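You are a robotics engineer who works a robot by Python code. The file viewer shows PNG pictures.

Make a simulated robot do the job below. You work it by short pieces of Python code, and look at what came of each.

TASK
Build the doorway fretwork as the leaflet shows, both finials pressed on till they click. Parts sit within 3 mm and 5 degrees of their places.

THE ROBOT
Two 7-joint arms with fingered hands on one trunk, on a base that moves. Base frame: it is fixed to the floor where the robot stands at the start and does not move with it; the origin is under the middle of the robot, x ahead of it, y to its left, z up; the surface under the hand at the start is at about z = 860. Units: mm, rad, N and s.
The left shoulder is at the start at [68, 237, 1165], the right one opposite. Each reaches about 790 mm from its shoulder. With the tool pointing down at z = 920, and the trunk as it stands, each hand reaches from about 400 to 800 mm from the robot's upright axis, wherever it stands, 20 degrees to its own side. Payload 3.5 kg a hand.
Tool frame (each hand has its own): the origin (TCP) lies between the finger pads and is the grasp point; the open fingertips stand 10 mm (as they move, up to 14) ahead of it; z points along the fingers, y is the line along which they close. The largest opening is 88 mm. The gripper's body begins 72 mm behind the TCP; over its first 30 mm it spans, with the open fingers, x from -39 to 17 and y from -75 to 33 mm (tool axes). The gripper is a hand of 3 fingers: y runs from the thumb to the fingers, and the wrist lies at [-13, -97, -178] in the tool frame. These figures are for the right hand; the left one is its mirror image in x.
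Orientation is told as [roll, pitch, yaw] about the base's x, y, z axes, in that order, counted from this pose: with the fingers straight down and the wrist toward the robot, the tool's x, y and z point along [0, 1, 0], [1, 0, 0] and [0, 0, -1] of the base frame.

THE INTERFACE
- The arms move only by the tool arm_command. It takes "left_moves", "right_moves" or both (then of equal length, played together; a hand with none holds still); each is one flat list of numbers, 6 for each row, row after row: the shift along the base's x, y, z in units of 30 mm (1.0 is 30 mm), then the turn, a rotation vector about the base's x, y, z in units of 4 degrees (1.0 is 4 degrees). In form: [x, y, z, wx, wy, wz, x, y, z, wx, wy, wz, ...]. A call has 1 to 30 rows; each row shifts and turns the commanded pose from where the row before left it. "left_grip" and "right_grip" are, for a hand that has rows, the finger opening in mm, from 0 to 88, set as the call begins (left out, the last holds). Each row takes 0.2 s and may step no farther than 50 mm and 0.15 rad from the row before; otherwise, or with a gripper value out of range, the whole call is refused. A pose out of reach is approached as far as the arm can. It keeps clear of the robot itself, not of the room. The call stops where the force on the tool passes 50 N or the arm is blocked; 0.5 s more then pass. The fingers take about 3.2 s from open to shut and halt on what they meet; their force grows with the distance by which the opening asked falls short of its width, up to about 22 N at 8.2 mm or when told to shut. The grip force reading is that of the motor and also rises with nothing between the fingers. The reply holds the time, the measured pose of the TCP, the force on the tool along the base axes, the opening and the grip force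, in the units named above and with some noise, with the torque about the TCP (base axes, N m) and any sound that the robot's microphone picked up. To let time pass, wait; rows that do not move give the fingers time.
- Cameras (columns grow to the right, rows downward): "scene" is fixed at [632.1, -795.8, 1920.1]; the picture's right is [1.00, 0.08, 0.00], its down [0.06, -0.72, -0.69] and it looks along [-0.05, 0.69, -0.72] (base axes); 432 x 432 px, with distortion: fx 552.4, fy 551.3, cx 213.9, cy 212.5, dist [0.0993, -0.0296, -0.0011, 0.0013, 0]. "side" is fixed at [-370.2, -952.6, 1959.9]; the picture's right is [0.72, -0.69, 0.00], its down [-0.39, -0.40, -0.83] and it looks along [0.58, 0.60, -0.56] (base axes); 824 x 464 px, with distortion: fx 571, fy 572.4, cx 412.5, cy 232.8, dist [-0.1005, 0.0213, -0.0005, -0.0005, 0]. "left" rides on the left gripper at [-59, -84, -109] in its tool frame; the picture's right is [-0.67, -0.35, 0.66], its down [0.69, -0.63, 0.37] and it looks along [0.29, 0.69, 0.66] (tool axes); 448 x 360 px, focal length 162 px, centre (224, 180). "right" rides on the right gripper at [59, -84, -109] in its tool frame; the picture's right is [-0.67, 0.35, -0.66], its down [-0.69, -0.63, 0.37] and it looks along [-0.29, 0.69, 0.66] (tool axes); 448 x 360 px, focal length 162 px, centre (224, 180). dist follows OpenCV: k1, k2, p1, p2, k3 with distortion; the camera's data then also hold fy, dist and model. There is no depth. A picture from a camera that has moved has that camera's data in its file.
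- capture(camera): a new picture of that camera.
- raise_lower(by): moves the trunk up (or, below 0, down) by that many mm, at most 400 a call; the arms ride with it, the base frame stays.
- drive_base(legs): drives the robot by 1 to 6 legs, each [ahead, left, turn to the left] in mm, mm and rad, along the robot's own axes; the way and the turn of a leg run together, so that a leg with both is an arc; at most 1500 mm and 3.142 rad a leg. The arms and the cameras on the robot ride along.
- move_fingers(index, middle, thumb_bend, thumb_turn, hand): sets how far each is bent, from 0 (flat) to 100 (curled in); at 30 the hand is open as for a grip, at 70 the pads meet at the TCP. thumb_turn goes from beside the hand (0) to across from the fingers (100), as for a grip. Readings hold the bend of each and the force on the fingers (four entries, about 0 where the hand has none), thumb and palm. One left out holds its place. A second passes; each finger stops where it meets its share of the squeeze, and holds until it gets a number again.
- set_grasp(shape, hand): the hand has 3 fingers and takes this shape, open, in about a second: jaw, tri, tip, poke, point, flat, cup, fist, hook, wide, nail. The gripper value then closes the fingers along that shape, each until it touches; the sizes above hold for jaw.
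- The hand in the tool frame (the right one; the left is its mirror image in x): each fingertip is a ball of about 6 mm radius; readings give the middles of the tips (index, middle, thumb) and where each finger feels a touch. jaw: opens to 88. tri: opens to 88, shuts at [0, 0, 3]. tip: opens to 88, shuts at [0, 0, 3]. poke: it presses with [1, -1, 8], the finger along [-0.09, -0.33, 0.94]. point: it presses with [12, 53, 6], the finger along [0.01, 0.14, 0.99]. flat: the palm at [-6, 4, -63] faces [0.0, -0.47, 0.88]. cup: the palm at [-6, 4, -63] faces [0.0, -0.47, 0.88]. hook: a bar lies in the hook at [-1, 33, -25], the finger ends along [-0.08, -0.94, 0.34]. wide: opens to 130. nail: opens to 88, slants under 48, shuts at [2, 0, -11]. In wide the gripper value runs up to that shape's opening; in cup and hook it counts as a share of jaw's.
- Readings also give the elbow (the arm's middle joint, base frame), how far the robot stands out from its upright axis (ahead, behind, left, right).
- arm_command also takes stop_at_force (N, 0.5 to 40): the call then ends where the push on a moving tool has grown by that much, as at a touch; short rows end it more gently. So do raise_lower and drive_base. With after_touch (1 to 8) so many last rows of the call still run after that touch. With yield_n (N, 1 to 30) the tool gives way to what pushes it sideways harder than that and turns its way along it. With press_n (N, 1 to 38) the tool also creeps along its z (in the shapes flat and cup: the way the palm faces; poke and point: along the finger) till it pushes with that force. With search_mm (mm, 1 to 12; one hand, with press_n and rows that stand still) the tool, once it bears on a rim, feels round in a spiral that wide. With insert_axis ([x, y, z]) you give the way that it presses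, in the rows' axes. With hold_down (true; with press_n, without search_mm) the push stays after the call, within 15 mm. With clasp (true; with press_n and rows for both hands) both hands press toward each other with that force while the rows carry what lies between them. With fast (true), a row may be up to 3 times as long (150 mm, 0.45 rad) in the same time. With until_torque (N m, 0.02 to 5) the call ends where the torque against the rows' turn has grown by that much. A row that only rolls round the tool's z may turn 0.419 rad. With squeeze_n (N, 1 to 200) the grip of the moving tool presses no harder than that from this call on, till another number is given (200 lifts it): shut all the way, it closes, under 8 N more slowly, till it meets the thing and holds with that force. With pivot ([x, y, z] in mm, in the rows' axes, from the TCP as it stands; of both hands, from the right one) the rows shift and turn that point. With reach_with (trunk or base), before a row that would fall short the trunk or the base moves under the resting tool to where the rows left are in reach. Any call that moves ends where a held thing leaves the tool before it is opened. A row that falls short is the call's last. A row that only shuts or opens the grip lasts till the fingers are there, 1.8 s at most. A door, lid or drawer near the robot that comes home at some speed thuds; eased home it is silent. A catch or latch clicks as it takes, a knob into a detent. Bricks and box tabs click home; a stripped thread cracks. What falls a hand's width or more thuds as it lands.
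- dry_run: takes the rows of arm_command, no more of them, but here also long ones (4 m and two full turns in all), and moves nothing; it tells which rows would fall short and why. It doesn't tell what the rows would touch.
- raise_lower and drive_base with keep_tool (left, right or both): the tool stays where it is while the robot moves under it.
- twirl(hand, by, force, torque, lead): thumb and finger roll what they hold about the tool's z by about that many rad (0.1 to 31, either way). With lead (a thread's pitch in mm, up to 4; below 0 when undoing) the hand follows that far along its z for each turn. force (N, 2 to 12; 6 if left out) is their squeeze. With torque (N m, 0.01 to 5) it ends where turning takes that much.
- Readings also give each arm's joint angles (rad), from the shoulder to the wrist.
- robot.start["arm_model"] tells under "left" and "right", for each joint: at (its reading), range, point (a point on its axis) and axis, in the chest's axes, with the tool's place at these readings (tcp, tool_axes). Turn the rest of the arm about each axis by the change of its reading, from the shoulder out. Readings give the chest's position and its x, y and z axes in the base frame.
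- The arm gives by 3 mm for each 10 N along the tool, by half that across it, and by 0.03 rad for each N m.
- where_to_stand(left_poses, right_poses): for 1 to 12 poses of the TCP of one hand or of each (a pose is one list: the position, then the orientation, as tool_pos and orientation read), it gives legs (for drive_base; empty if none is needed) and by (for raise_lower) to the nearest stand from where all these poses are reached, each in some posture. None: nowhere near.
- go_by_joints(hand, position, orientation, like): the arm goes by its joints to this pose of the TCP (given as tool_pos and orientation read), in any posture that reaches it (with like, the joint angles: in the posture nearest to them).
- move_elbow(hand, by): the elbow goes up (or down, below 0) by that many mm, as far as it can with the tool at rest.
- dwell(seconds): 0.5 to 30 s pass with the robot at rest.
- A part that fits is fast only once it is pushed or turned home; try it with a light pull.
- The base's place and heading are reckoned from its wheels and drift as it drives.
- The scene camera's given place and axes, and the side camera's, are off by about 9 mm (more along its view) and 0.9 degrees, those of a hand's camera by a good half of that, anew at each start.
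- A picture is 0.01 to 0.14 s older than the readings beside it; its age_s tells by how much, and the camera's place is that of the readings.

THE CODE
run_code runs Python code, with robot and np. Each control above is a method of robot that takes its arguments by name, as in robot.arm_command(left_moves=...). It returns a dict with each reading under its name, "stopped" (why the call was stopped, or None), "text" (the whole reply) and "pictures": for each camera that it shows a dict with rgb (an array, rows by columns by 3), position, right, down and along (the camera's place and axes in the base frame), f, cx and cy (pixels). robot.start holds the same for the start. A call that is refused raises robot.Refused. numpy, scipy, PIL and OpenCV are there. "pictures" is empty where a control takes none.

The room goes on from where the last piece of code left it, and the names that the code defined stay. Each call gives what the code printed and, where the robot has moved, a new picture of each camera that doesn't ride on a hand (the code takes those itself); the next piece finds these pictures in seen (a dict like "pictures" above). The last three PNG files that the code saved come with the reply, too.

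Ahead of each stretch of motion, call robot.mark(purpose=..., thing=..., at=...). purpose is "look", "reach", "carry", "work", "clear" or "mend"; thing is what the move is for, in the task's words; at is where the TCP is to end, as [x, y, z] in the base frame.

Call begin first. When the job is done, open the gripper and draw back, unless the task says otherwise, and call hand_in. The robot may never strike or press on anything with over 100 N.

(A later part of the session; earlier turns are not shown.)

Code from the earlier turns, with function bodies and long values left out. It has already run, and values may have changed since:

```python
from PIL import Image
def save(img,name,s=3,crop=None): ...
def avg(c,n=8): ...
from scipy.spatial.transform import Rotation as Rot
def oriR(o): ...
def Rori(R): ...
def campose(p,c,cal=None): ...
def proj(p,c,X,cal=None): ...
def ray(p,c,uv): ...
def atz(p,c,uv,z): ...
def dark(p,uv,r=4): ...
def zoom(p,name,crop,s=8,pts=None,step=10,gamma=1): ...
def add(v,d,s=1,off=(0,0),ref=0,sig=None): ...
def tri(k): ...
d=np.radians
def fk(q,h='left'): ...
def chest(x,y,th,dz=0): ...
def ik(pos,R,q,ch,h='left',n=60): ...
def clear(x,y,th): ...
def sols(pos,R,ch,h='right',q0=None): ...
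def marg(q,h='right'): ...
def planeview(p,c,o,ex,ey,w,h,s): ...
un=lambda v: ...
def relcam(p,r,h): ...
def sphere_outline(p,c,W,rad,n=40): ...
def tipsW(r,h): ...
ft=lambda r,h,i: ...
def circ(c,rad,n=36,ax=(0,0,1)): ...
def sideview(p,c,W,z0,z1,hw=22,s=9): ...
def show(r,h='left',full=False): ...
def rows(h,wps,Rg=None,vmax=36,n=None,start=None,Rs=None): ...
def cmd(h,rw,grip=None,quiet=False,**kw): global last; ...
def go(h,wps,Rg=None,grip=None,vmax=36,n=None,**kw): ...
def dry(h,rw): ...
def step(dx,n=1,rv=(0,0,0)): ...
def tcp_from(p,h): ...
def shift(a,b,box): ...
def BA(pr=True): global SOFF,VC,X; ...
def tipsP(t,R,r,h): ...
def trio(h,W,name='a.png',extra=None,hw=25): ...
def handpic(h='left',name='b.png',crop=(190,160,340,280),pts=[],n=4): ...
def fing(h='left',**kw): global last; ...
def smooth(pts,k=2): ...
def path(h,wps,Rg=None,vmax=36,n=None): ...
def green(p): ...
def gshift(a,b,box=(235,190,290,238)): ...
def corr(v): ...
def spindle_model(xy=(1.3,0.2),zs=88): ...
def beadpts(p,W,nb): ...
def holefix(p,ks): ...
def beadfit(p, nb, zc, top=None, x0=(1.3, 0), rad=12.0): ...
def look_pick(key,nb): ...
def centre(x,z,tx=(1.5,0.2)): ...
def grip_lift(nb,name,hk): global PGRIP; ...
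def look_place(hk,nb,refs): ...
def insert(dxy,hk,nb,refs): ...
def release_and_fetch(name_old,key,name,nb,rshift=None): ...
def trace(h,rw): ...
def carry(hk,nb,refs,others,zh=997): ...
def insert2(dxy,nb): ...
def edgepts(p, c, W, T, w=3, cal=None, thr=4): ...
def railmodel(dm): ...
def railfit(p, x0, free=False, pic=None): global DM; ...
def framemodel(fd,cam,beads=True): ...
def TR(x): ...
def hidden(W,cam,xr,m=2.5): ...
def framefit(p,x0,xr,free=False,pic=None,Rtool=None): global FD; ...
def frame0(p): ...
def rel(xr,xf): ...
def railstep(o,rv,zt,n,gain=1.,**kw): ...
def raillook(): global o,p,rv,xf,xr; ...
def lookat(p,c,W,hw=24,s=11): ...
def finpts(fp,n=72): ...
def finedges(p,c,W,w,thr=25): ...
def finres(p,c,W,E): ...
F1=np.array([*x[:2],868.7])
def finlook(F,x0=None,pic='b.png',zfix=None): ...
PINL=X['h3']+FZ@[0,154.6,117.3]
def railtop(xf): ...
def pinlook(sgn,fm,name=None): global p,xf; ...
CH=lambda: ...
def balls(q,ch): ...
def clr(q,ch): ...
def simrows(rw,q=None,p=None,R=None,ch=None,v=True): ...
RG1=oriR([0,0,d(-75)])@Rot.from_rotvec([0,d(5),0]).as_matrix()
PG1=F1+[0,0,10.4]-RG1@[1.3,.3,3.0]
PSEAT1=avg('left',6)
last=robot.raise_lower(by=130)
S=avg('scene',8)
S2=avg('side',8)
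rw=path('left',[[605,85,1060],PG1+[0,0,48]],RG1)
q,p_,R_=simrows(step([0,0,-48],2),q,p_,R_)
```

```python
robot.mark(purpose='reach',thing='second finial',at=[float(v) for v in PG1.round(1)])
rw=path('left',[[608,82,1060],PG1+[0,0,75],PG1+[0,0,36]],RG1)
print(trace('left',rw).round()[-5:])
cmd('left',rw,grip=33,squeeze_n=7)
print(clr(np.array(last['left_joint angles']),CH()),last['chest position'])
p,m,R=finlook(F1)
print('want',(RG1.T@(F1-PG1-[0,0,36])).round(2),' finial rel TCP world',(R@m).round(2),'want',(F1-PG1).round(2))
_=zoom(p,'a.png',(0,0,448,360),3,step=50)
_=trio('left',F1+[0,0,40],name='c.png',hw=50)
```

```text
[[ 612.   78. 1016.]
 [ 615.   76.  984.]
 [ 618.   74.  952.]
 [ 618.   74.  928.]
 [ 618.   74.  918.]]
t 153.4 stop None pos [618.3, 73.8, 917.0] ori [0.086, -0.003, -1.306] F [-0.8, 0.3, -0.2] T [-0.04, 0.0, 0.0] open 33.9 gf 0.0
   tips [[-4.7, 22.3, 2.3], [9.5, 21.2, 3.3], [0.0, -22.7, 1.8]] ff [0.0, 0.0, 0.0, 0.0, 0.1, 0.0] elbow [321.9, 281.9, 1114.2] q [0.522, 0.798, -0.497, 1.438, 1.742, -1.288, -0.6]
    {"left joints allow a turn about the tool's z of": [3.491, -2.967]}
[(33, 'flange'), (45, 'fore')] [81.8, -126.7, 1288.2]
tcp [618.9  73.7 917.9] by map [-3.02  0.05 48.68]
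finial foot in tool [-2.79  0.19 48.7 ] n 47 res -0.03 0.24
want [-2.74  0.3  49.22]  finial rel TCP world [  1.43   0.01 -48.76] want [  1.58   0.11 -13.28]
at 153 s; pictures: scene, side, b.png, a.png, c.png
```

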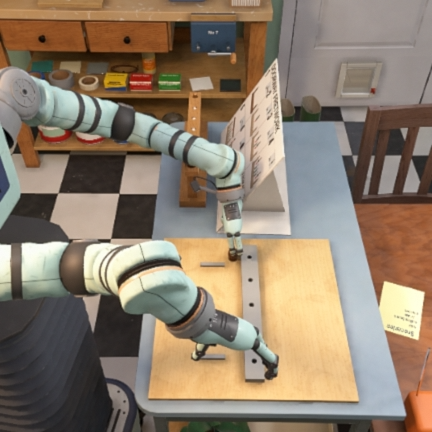

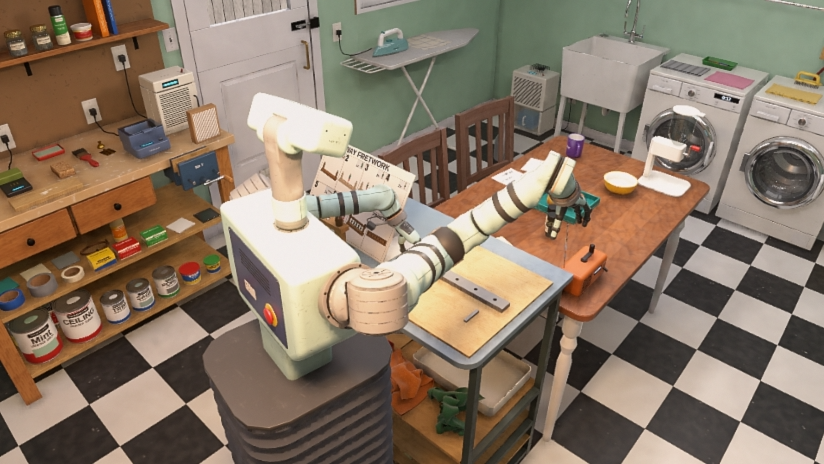

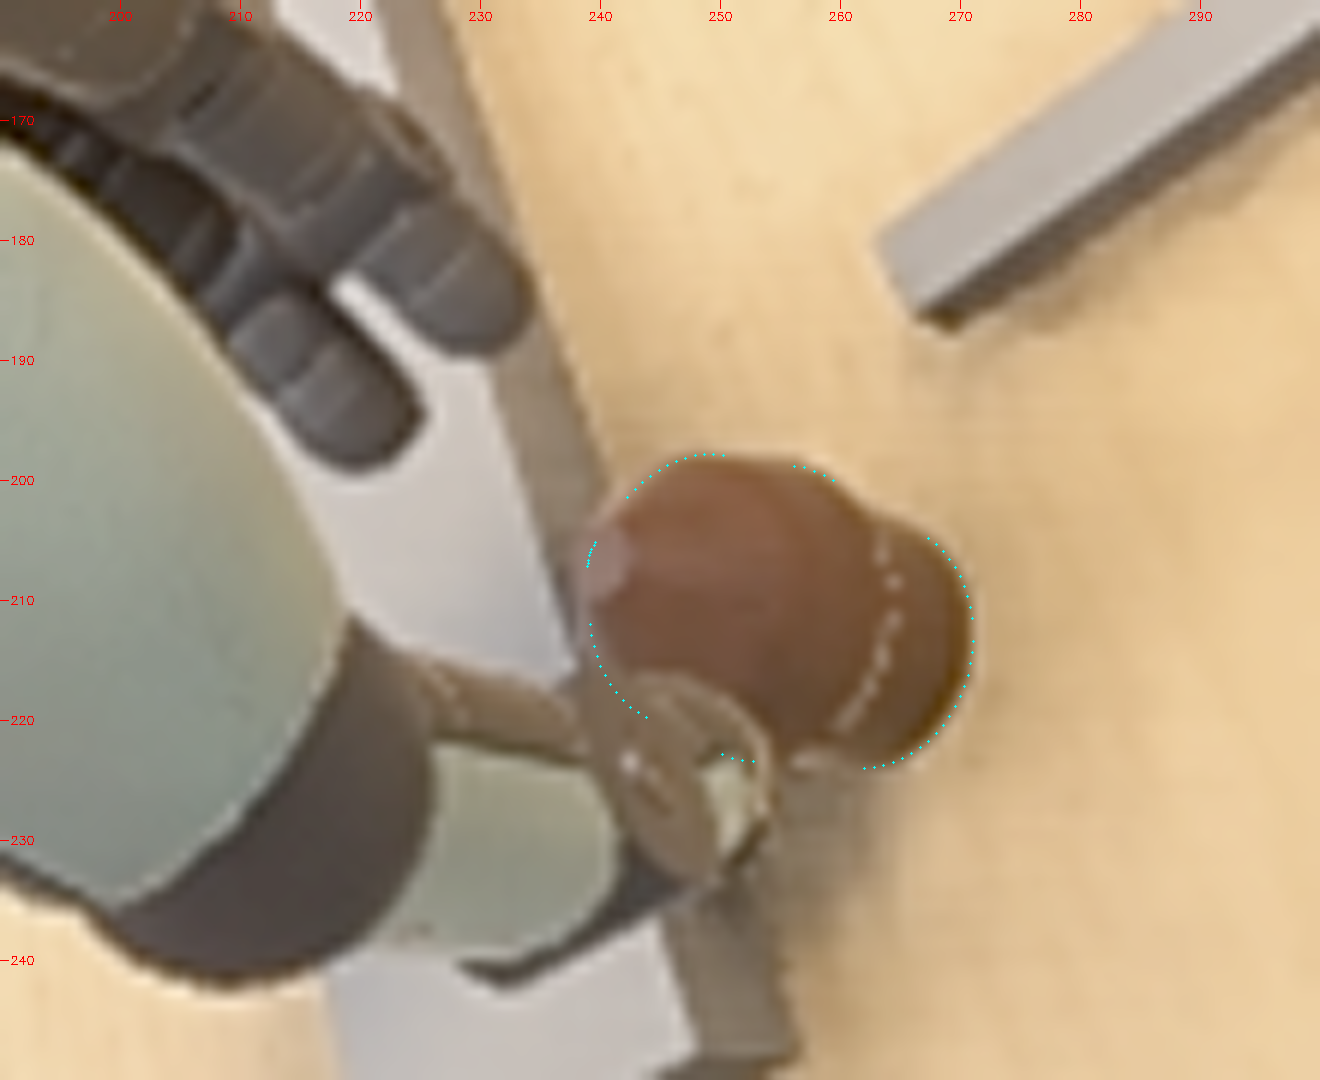

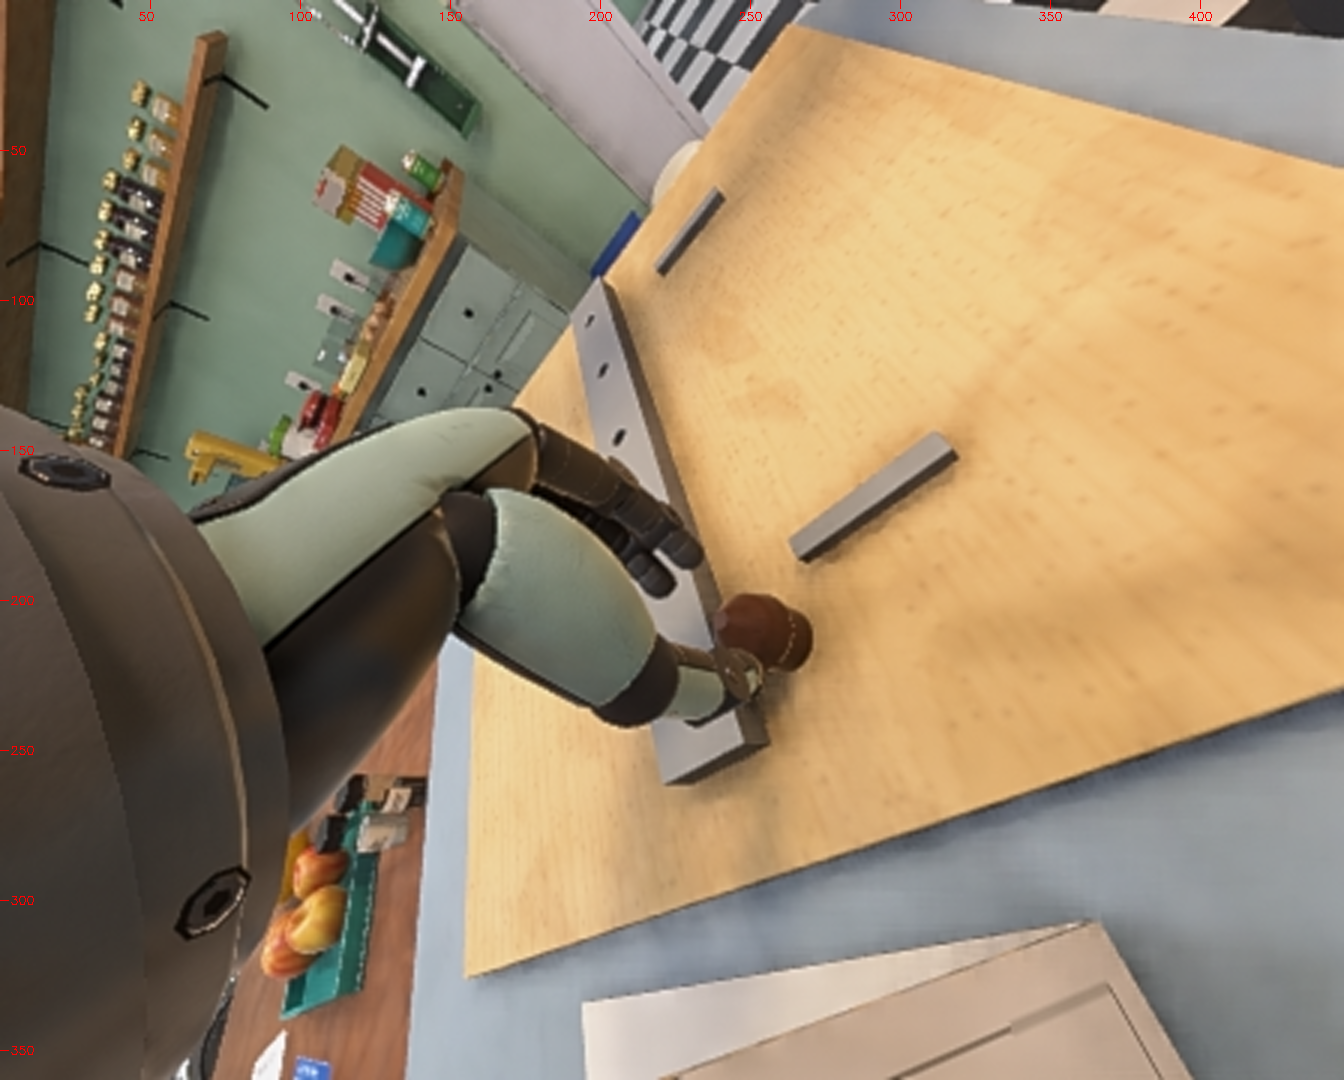

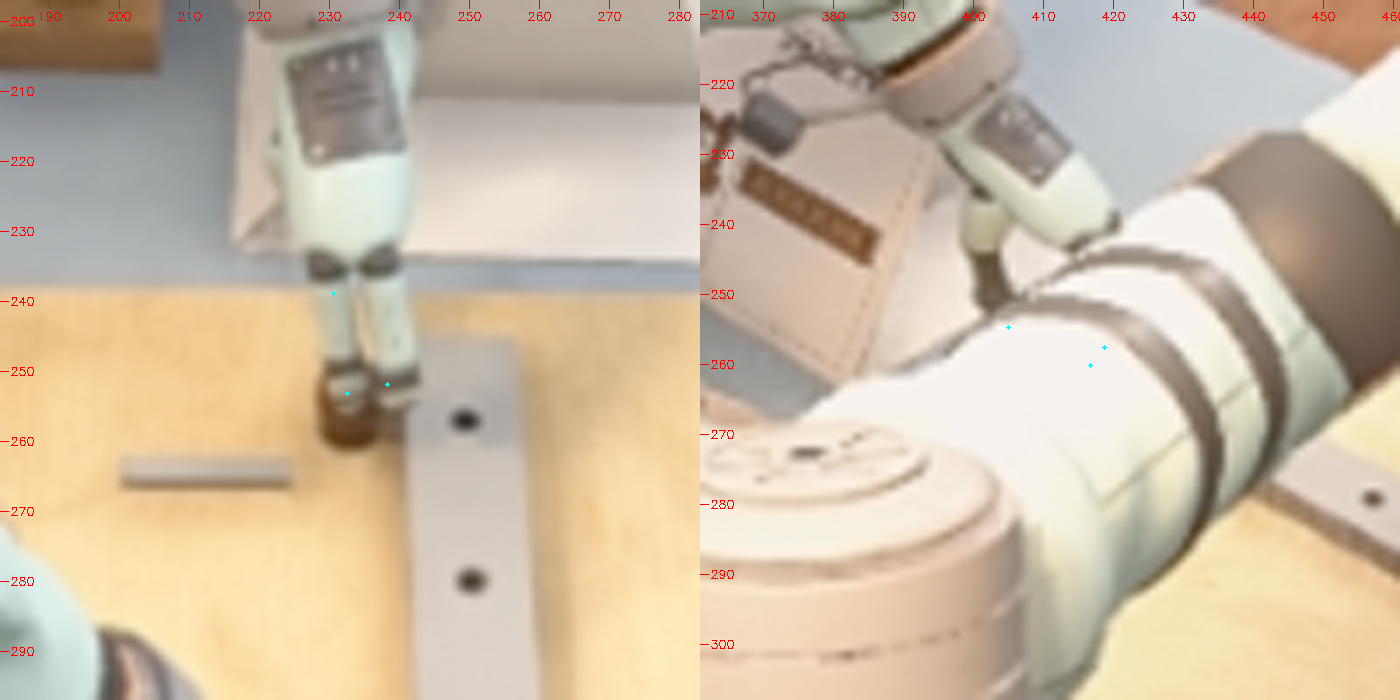

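```python
cmd('left',step([-.15,-.1,-35.4],6),stop_at_force=3)
print(last.get('left_touch'),clr(np.array(last['left_joint angles']),CH()))
p,m,R=finlook(F1)
print('want',(RG1.T@(F1-PG1)).round(2))
_=trio('left',F1+[0,0,20],name='c.png',hw=35)
```

```text
t 155.3 stop None pos [619.5, 75.7, 883.4] ori [0.086, -0.004, -1.305] F [-0.4, -0.8, 0.4] T [-0.03, -0.02, -0.01] open 33.9 gf 0.1
   tips [[-4.7, 22.3, 2.3], [9.5, 21.2, 3.3], [0.0, -22.7, 1.8]] ff [0.0, 0.0, 0.0, 0.0, 0.1, 0.0] elbow [320.9, 269.5, 1100.1] q [0.503, 0.742, -0.503, 1.346, 1.709, -1.237, -0.7]
    {"left joints allow a turn about the tool's z of": [3.491, -2.618]}
None [(16, 'flange'), (31, 'fore')]
tcp [618.2  75.1 883. ] by map [-0.76  1.7  14.51]
finial foot in tool [-0.22  1.11 14.56] n 28 res 0.02 0.42
want [ 0.39  0.3  13.36]
at 155 s; pictures: scene, side, b.png, c.png
```

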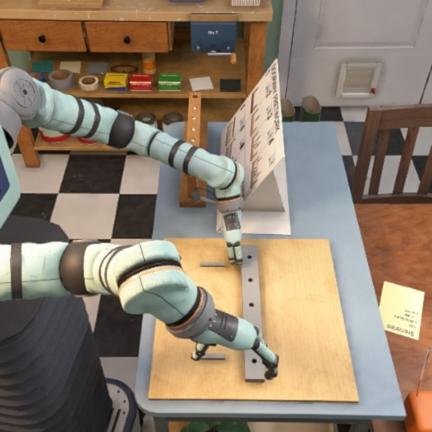

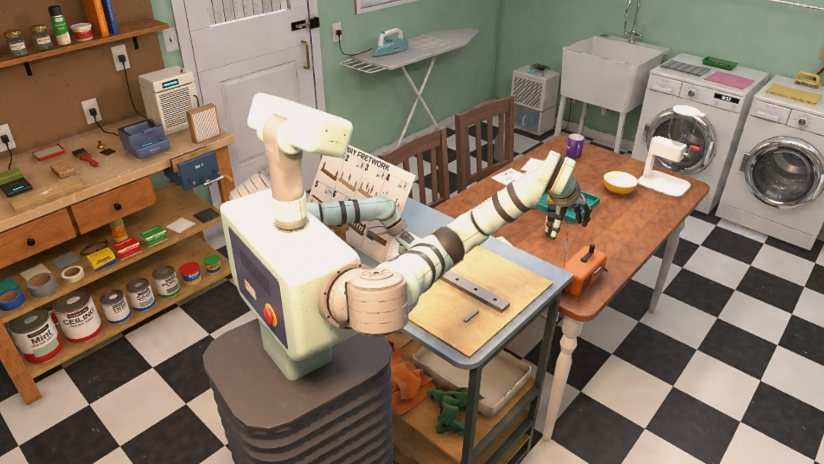

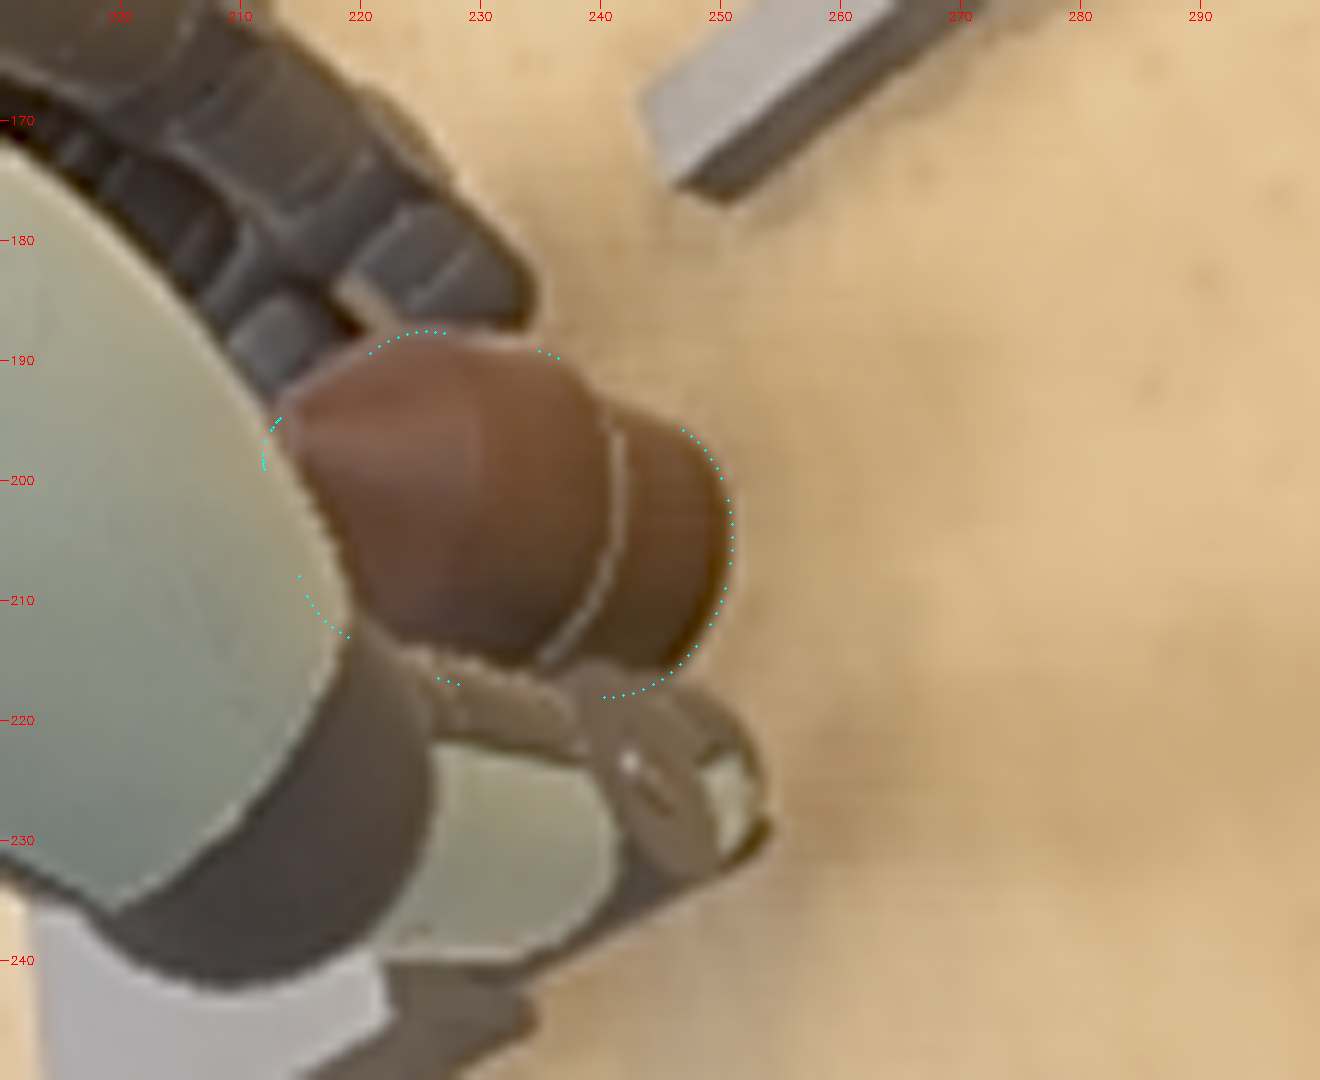

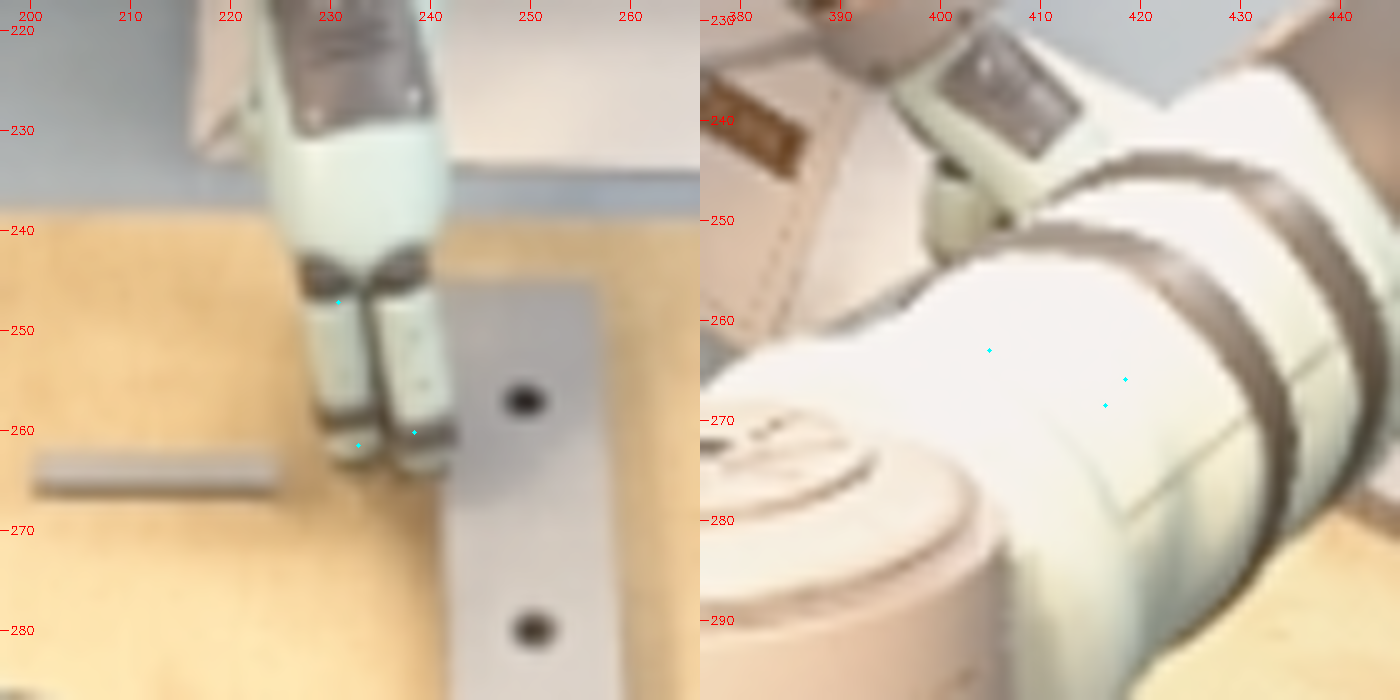

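```python
cmd('left',step([-.3,-.9,-1.0],1),grip=30,squeeze_n=7)
PB=avg('left',6)
fing(index=62.2,middle=63.5,thumb_bend=64.4)
p,m,R=finlook(F1)
Image.fromarray(np.hstack([zoom(q,None,(200,170,270,235),10,gamma=.6) for q in (PB,p)])).save('a.png')
```

```text
t 156.0 stop None pos [617.7, 73.9, 880.9] ori [0.086, -0.004, -1.305] F [-0.3, -0.6, 0.3] T [0.01, 0.03, -0.01] open 29.0 gf 0.0
   tips [[-5.2, 20.5, 3.3], [8.7, 20.2, 2.5], [0.1, -19.2, 2.4]] ff [0.0, 0.0, 0.1, 0.1, 0.0, 0.0] elbow [321.6, 267.7, 1099.1] q [0.501, 0.74, -0.504, 1.349, 1.703, -1.236, -0.696]
    {"left joints allow a turn about the tool's z of": [3.491, -2.618]}
t 157.3 stop None pos [617.6, 73.8, 881.0] ori [0.086, -0.004, -1.305] F [-0.6, -0.5, 0.8] T [0.01, 0.01, 0.0] open 15.0 gf 5.0
   tips [[-5.0, 14.6, 3.5], [10.1, 14.3, 3.1], [-1.7, -15.5, 3.1]] ff [1.7, 3.1, 0.0, 0.0, 4.4, 0.1] elbow [321.6, 267.7, 1099.1] q [0.501, 0.74, -0.504, 1.349, 1.703, -1.236, -0.696]
    {'left_mean force': [-0.1, 0.08, 0.02], 'left_touch': [[-3.9, 11.2, 3.0], [9.1, 11.3, 2.6], [0.8, -11.5, 1.9]], 'right_mean force': [-0.04, -0.11, 0.1]}
   bend [62.0, 62.0, 65.0, 100.0]
tcp [617.7  73.1 882.7] by map [ 1.01  0.16 13.29]
finial foot in tool [ 1.46  1.02 13.33] n 16 res -0.02 0.15
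at 157 s; pictures: scene, side, b.png, a.png
```

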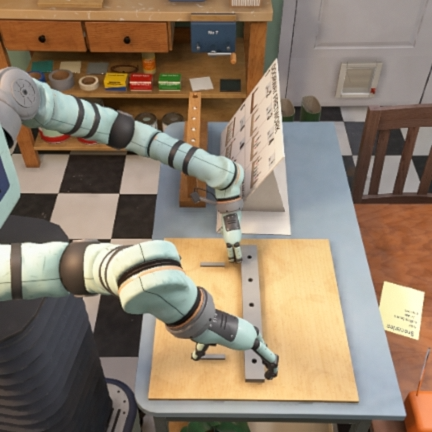

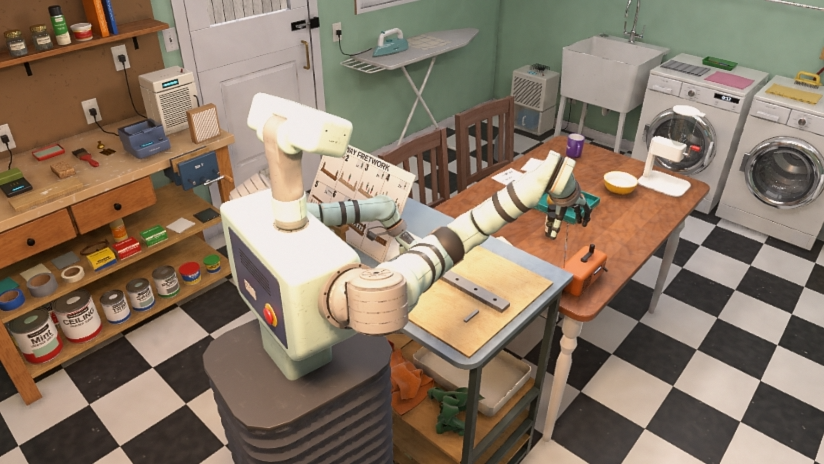

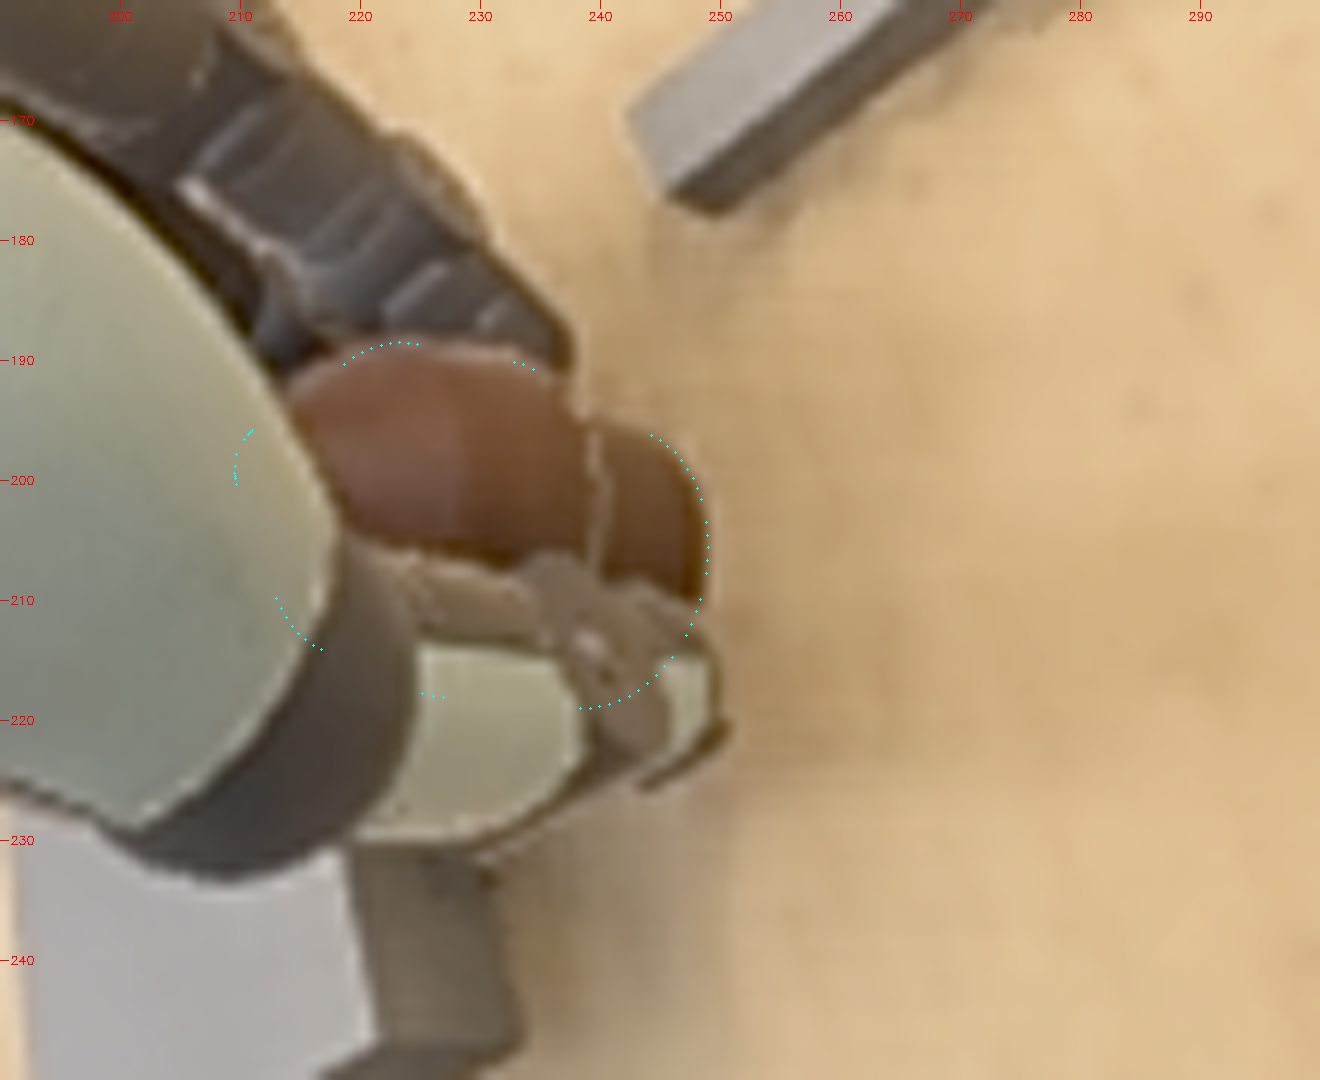

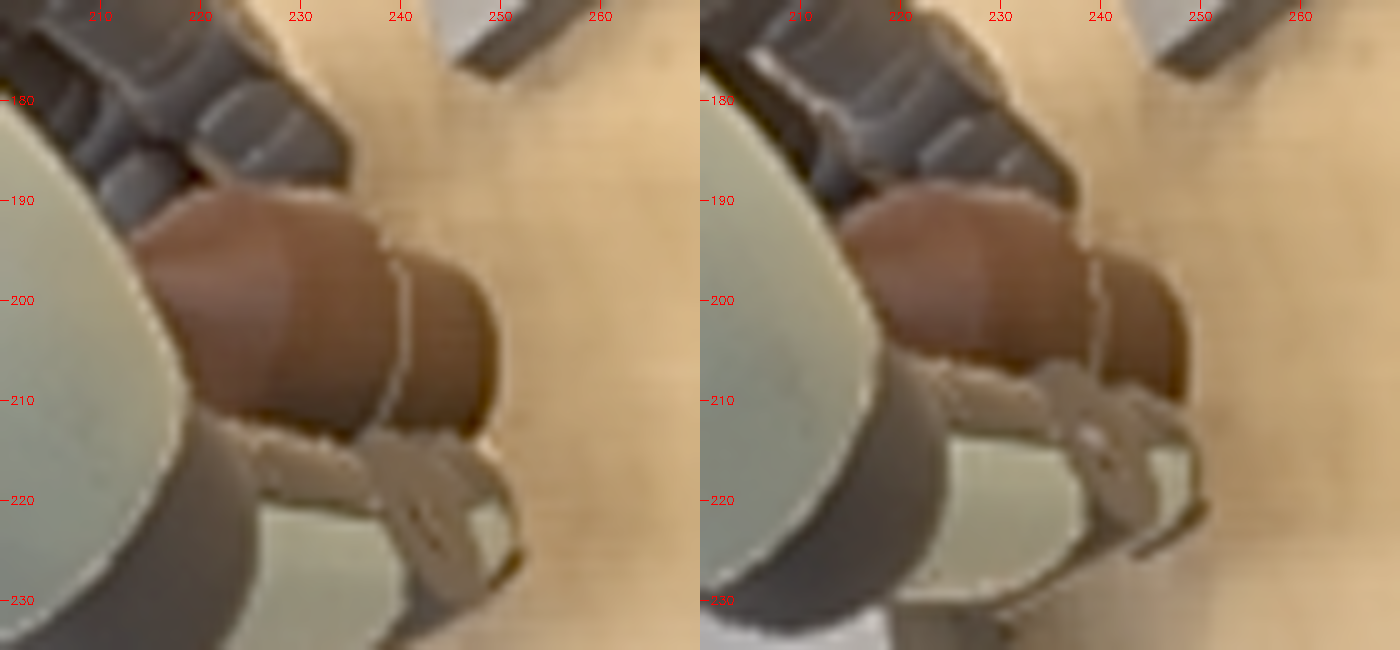

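```python
PG=p;FM2=np.array([1.46,1.0,13.33]);RGRIP=R.copy();UP2=R.T@[0,0,1];print(UP2)
for yaw in(-5,4,12):
    RL=oriR([0,0,d(yaw)])@Rot.from_rotvec([0,d(5),0]).as_matrix()
    PH=PINL+[0,0,22]-RL@FM2
    rw=path('left',[PG1+[0,0,150],[520,250,1085],[481,572,1072],PH],RL,vmax=42)
    print(yaw,len(rw),PH,RL@UP2)
    q,p_,R_=simrows(rw,v=yaw==4);q,p_,R_=simrows(step([0,0,-35],1),q,p_,R_);print(q.round(2))
    dry('left',np.vstack([rw,step([0,0,-35],1)]))
```

```text
[ 0.08509387  0.00133876 -0.99637204]
-5 19 [ 478.53519621  580.67671793 1036.53552214] [ 0.00115329 -0.00217829  0.99999696]
[ 479.  581. 1002.] [ 5.  0. -5.] e 0.0 elb [ 167.  397. 1207.] m 0.86 [(141, 'hand'), (58, 'hand')]
[-0.17  1.27  0.32  0.96  2.   -1.16 -0.56]
every row is in reach
left fingertips at the last pose, as now bent (base frame): [[493.0, 574.0, 998.0], [494.0, 589.0, 1000.0], [463.0, 581.0, 999.0]]
4 19 [ 478.94434535  580.51622318 1036.53552214] [ 0.00147986 -0.00197106  0.99999696]
[618.  74. 897.] [  5.  -0. -73.] e 0.001 elb [ 321.  273. 1104.] m 1.13 [(22, 'flange'), (35, 'fore')]
[618.  74. 927.] [  5.  -0. -70.] e 0.0 elb [ 321.  285. 1115.] m 1.03 [(39, 'flange'), (50, 'fore')]
[618.  74. 966.] [  5.  -0. -65.] e 0.0 elb [ 322.  299. 1132.] m 0.91 [(62, 'flange'), (74, 'fore')]
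[ 612.   84. 1004.] [  5.  -0. -60.] e 0.0 elb [ 318.  317. 1152.] m 0.8 [(81, 'hand'), (101, 'fore')]
[ 599.  108. 1033.] [  5.  -0. -56.] e 0.0 elb [ 302.  340. 1173.] m 0.7 [(90, 'hand'), (128, 'fore')]
[ 582.  139. 1051.] [  5.  -0. -51.] e 0.0 elb [ 277.  363. 1193.] m 0.61 [(98, 'hand'), (138, 'flange')]
[ 563.  172. 1062.] [  5.  -0. -47.] e 0.0 elb [ 246.  383. 1215.] m 0.56 [(113, 'hand'), (125, 'hand')]
[ 548.  208. 1069.] [  5.  -0. -42.] e 0.0 elb [ 215.  397. 1238.] m 0.53 [(129, 'hand'), (116, 'hand')]
[ 534.  244. 1075.] [  5.  -0. -37.] e 0.0 elb [ 187.  405. 1258.] m 0.54 [(142, 'hand'), (107, 'hand')]
[ 523.  283. 1078.] [  5.  -0. -33.] e 0.0 elb [ 163.  408. 1267.] m 0.57 [(151, 'hand'), (101, 'hand')]
[ 515.  321. 1080.] [  5.  -0. -28.] e 0.0 elb [ 144.  409. 1265.] m 0.63 [(158, 'hand'), (108, 'hand')]
[ 507.  360. 1080.] [  5.  -0. -24.] e 0.0 elb [ 130.  409. 1261.] m 0.67 [(163, 'hand'), (124, 'hand')]
[ 502.  400. 1079.] [  5.  -0. -19.] e 0.0 elb [ 123.  408. 1256.] m 0.64 [(166, 'hand'), (135, 'hand')]
[ 497.  439. 1077.] [  5.  -0. -15.] e 0.0 elb [ 120.  408. 1253.] m 0.64 [(168, 'hand'), (134, 'hand')]
[ 492.  478. 1075.] [  5.  -0. -10.] e 0.0 elb [ 122.  407. 1251.] m 0.65 [(169, 'hand'), (131, 'hand')]
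[ 487.  518. 1071.] [ 5. -0. -5.] e 0.0 elb [ 128.  407. 1248.] m 0.7 [(170, 'hand'), (128, 'hand')]
[ 483.  556. 1065.] [ 5. -0. -1.] e 0.0 elb [ 140.  407. 1245.] m 0.77 [(170, 'hand'), (121, 'hand')]
[ 480.  578. 1048.] [ 5. -0.  3.] e 0.0 elb [ 148.  405. 1236.] m 0.84 [(164, 'hand'), (105, 'hand')]
[ 479.  581. 1037.] [5. 0. 4.] e 0.001 elb [ 149.  404. 1230.] m 0.85 [(158, 'hand'), (93, 'hand')]
[ 479.  581. 1002.] [5. 0. 4.] e 0.0 elb [ 154.  399. 1210.] m 0.91 [(141, 'hand'), (58, 'hand')]
[-0.24  1.28  0.32  1.06  1.86 -1.04 -0.34]
every row is in reach
left fingertips at the last pose, as now bent (base frame): [[494.0, 576.0, 998.0], [493.0, 591.0, 1000.0], [464.0, 578.0, 999.0]]
12 19 [ 479.32520767  580.42886586 1036.53552214] [ 0.00173977 -0.00174592  0.99999696]
[ 479.  580. 1002.] [ 5. -0. 12.] e 0.0 elb [ 147.  401. 1215.] m 0.86 [(140, 'hand'), (58, 'hand')]
[-0.29  1.3   0.31  1.14  1.73 -0.97 -0.1 ]
every row is in reach
left fingertips at the last pose, as now bent (base frame): [[495.0, 579.0, 998.0], [492.0, 593.0, 1000.0], [464.0, 576.0, 999.0]]
at 157 s; pictures: scene, side
```

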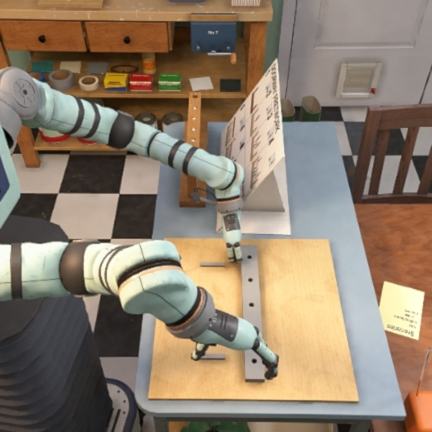

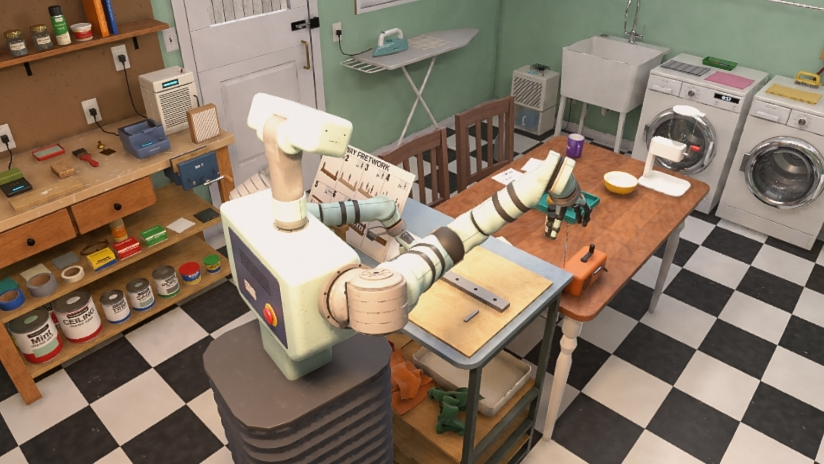

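```python
RL=oriR([0,0,d(-5)])@Rot.from_rotvec([0,d(5),0]).as_matrix()
PH=PINL+[0,0,25]-RL@FM2
robot.mark(purpose='carry',thing='second finial to the left post pin',at=[float(PH[0]),float(PH[1]),1004.])
rw=path('left',[PG1+[0,0,150],[520,250,1085],[481,572,1072],PH],RL,vmax=40)
cmd('left',rw)
print(last['left_touch'])
pin,R=pinlook(+1,FM2)
print('pin rel finial foot (world)',(R@(pin-FM2)).round(2))
```

```text
t 161.8 stop None pos [478.7, 580.1, 1039.9] ori [0.089, 0.004, -0.09] F [0.3, -0.3, -0.3] T [-0.01, 0.04, -0.01] open 14.7 gf 4.0
   tips [[-5.0, 14.6, 3.5], [11.6, 13.5, 3.0], [0.3, -14.6, 3.7]] ff [1.6, 2.9, 0.0, 0.1, 4.5, 0.0] elbow [155.7, 403.9, 1223.7] q [-0.236, 1.311, 0.433, 1.04, 1.993, -1.243, -0.459]
    {'left_touch': [[-3.8, 10.5, 2.8], [8.9, 11.0, 3.5], [1.4, -10.5, 1.6]], "left joints allow a turn about the tool's z of": [0.524, -2.793]}
[[-3.8, 10.5, 2.8], [8.9, 11.0, 3.5], [1.4, -10.5, 1.6]]
tcp [ 479.5  579.9 1040.5]
frame in tool [-162.25   23.72  140.54] deg [-5.08  0.23  9.13] n 63 med 0.1 sd [0.1  0.11 0.36] [0.14 0.13 0.07]
frame in tool [-162.21   23.68  140.4 ] deg [-5.15  0.21  9.12] n 59 med 0.1 sd [0.11 0.11 0.36] [0.14 0.14 0.07]
pin top in tool [ 0.32 -1.24 37.33]
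pin rel finial foot (world) [ -2.23   1.25 -24.  ]
at 162 s; pictures: scene, side, a.png, b.png, c.png
```

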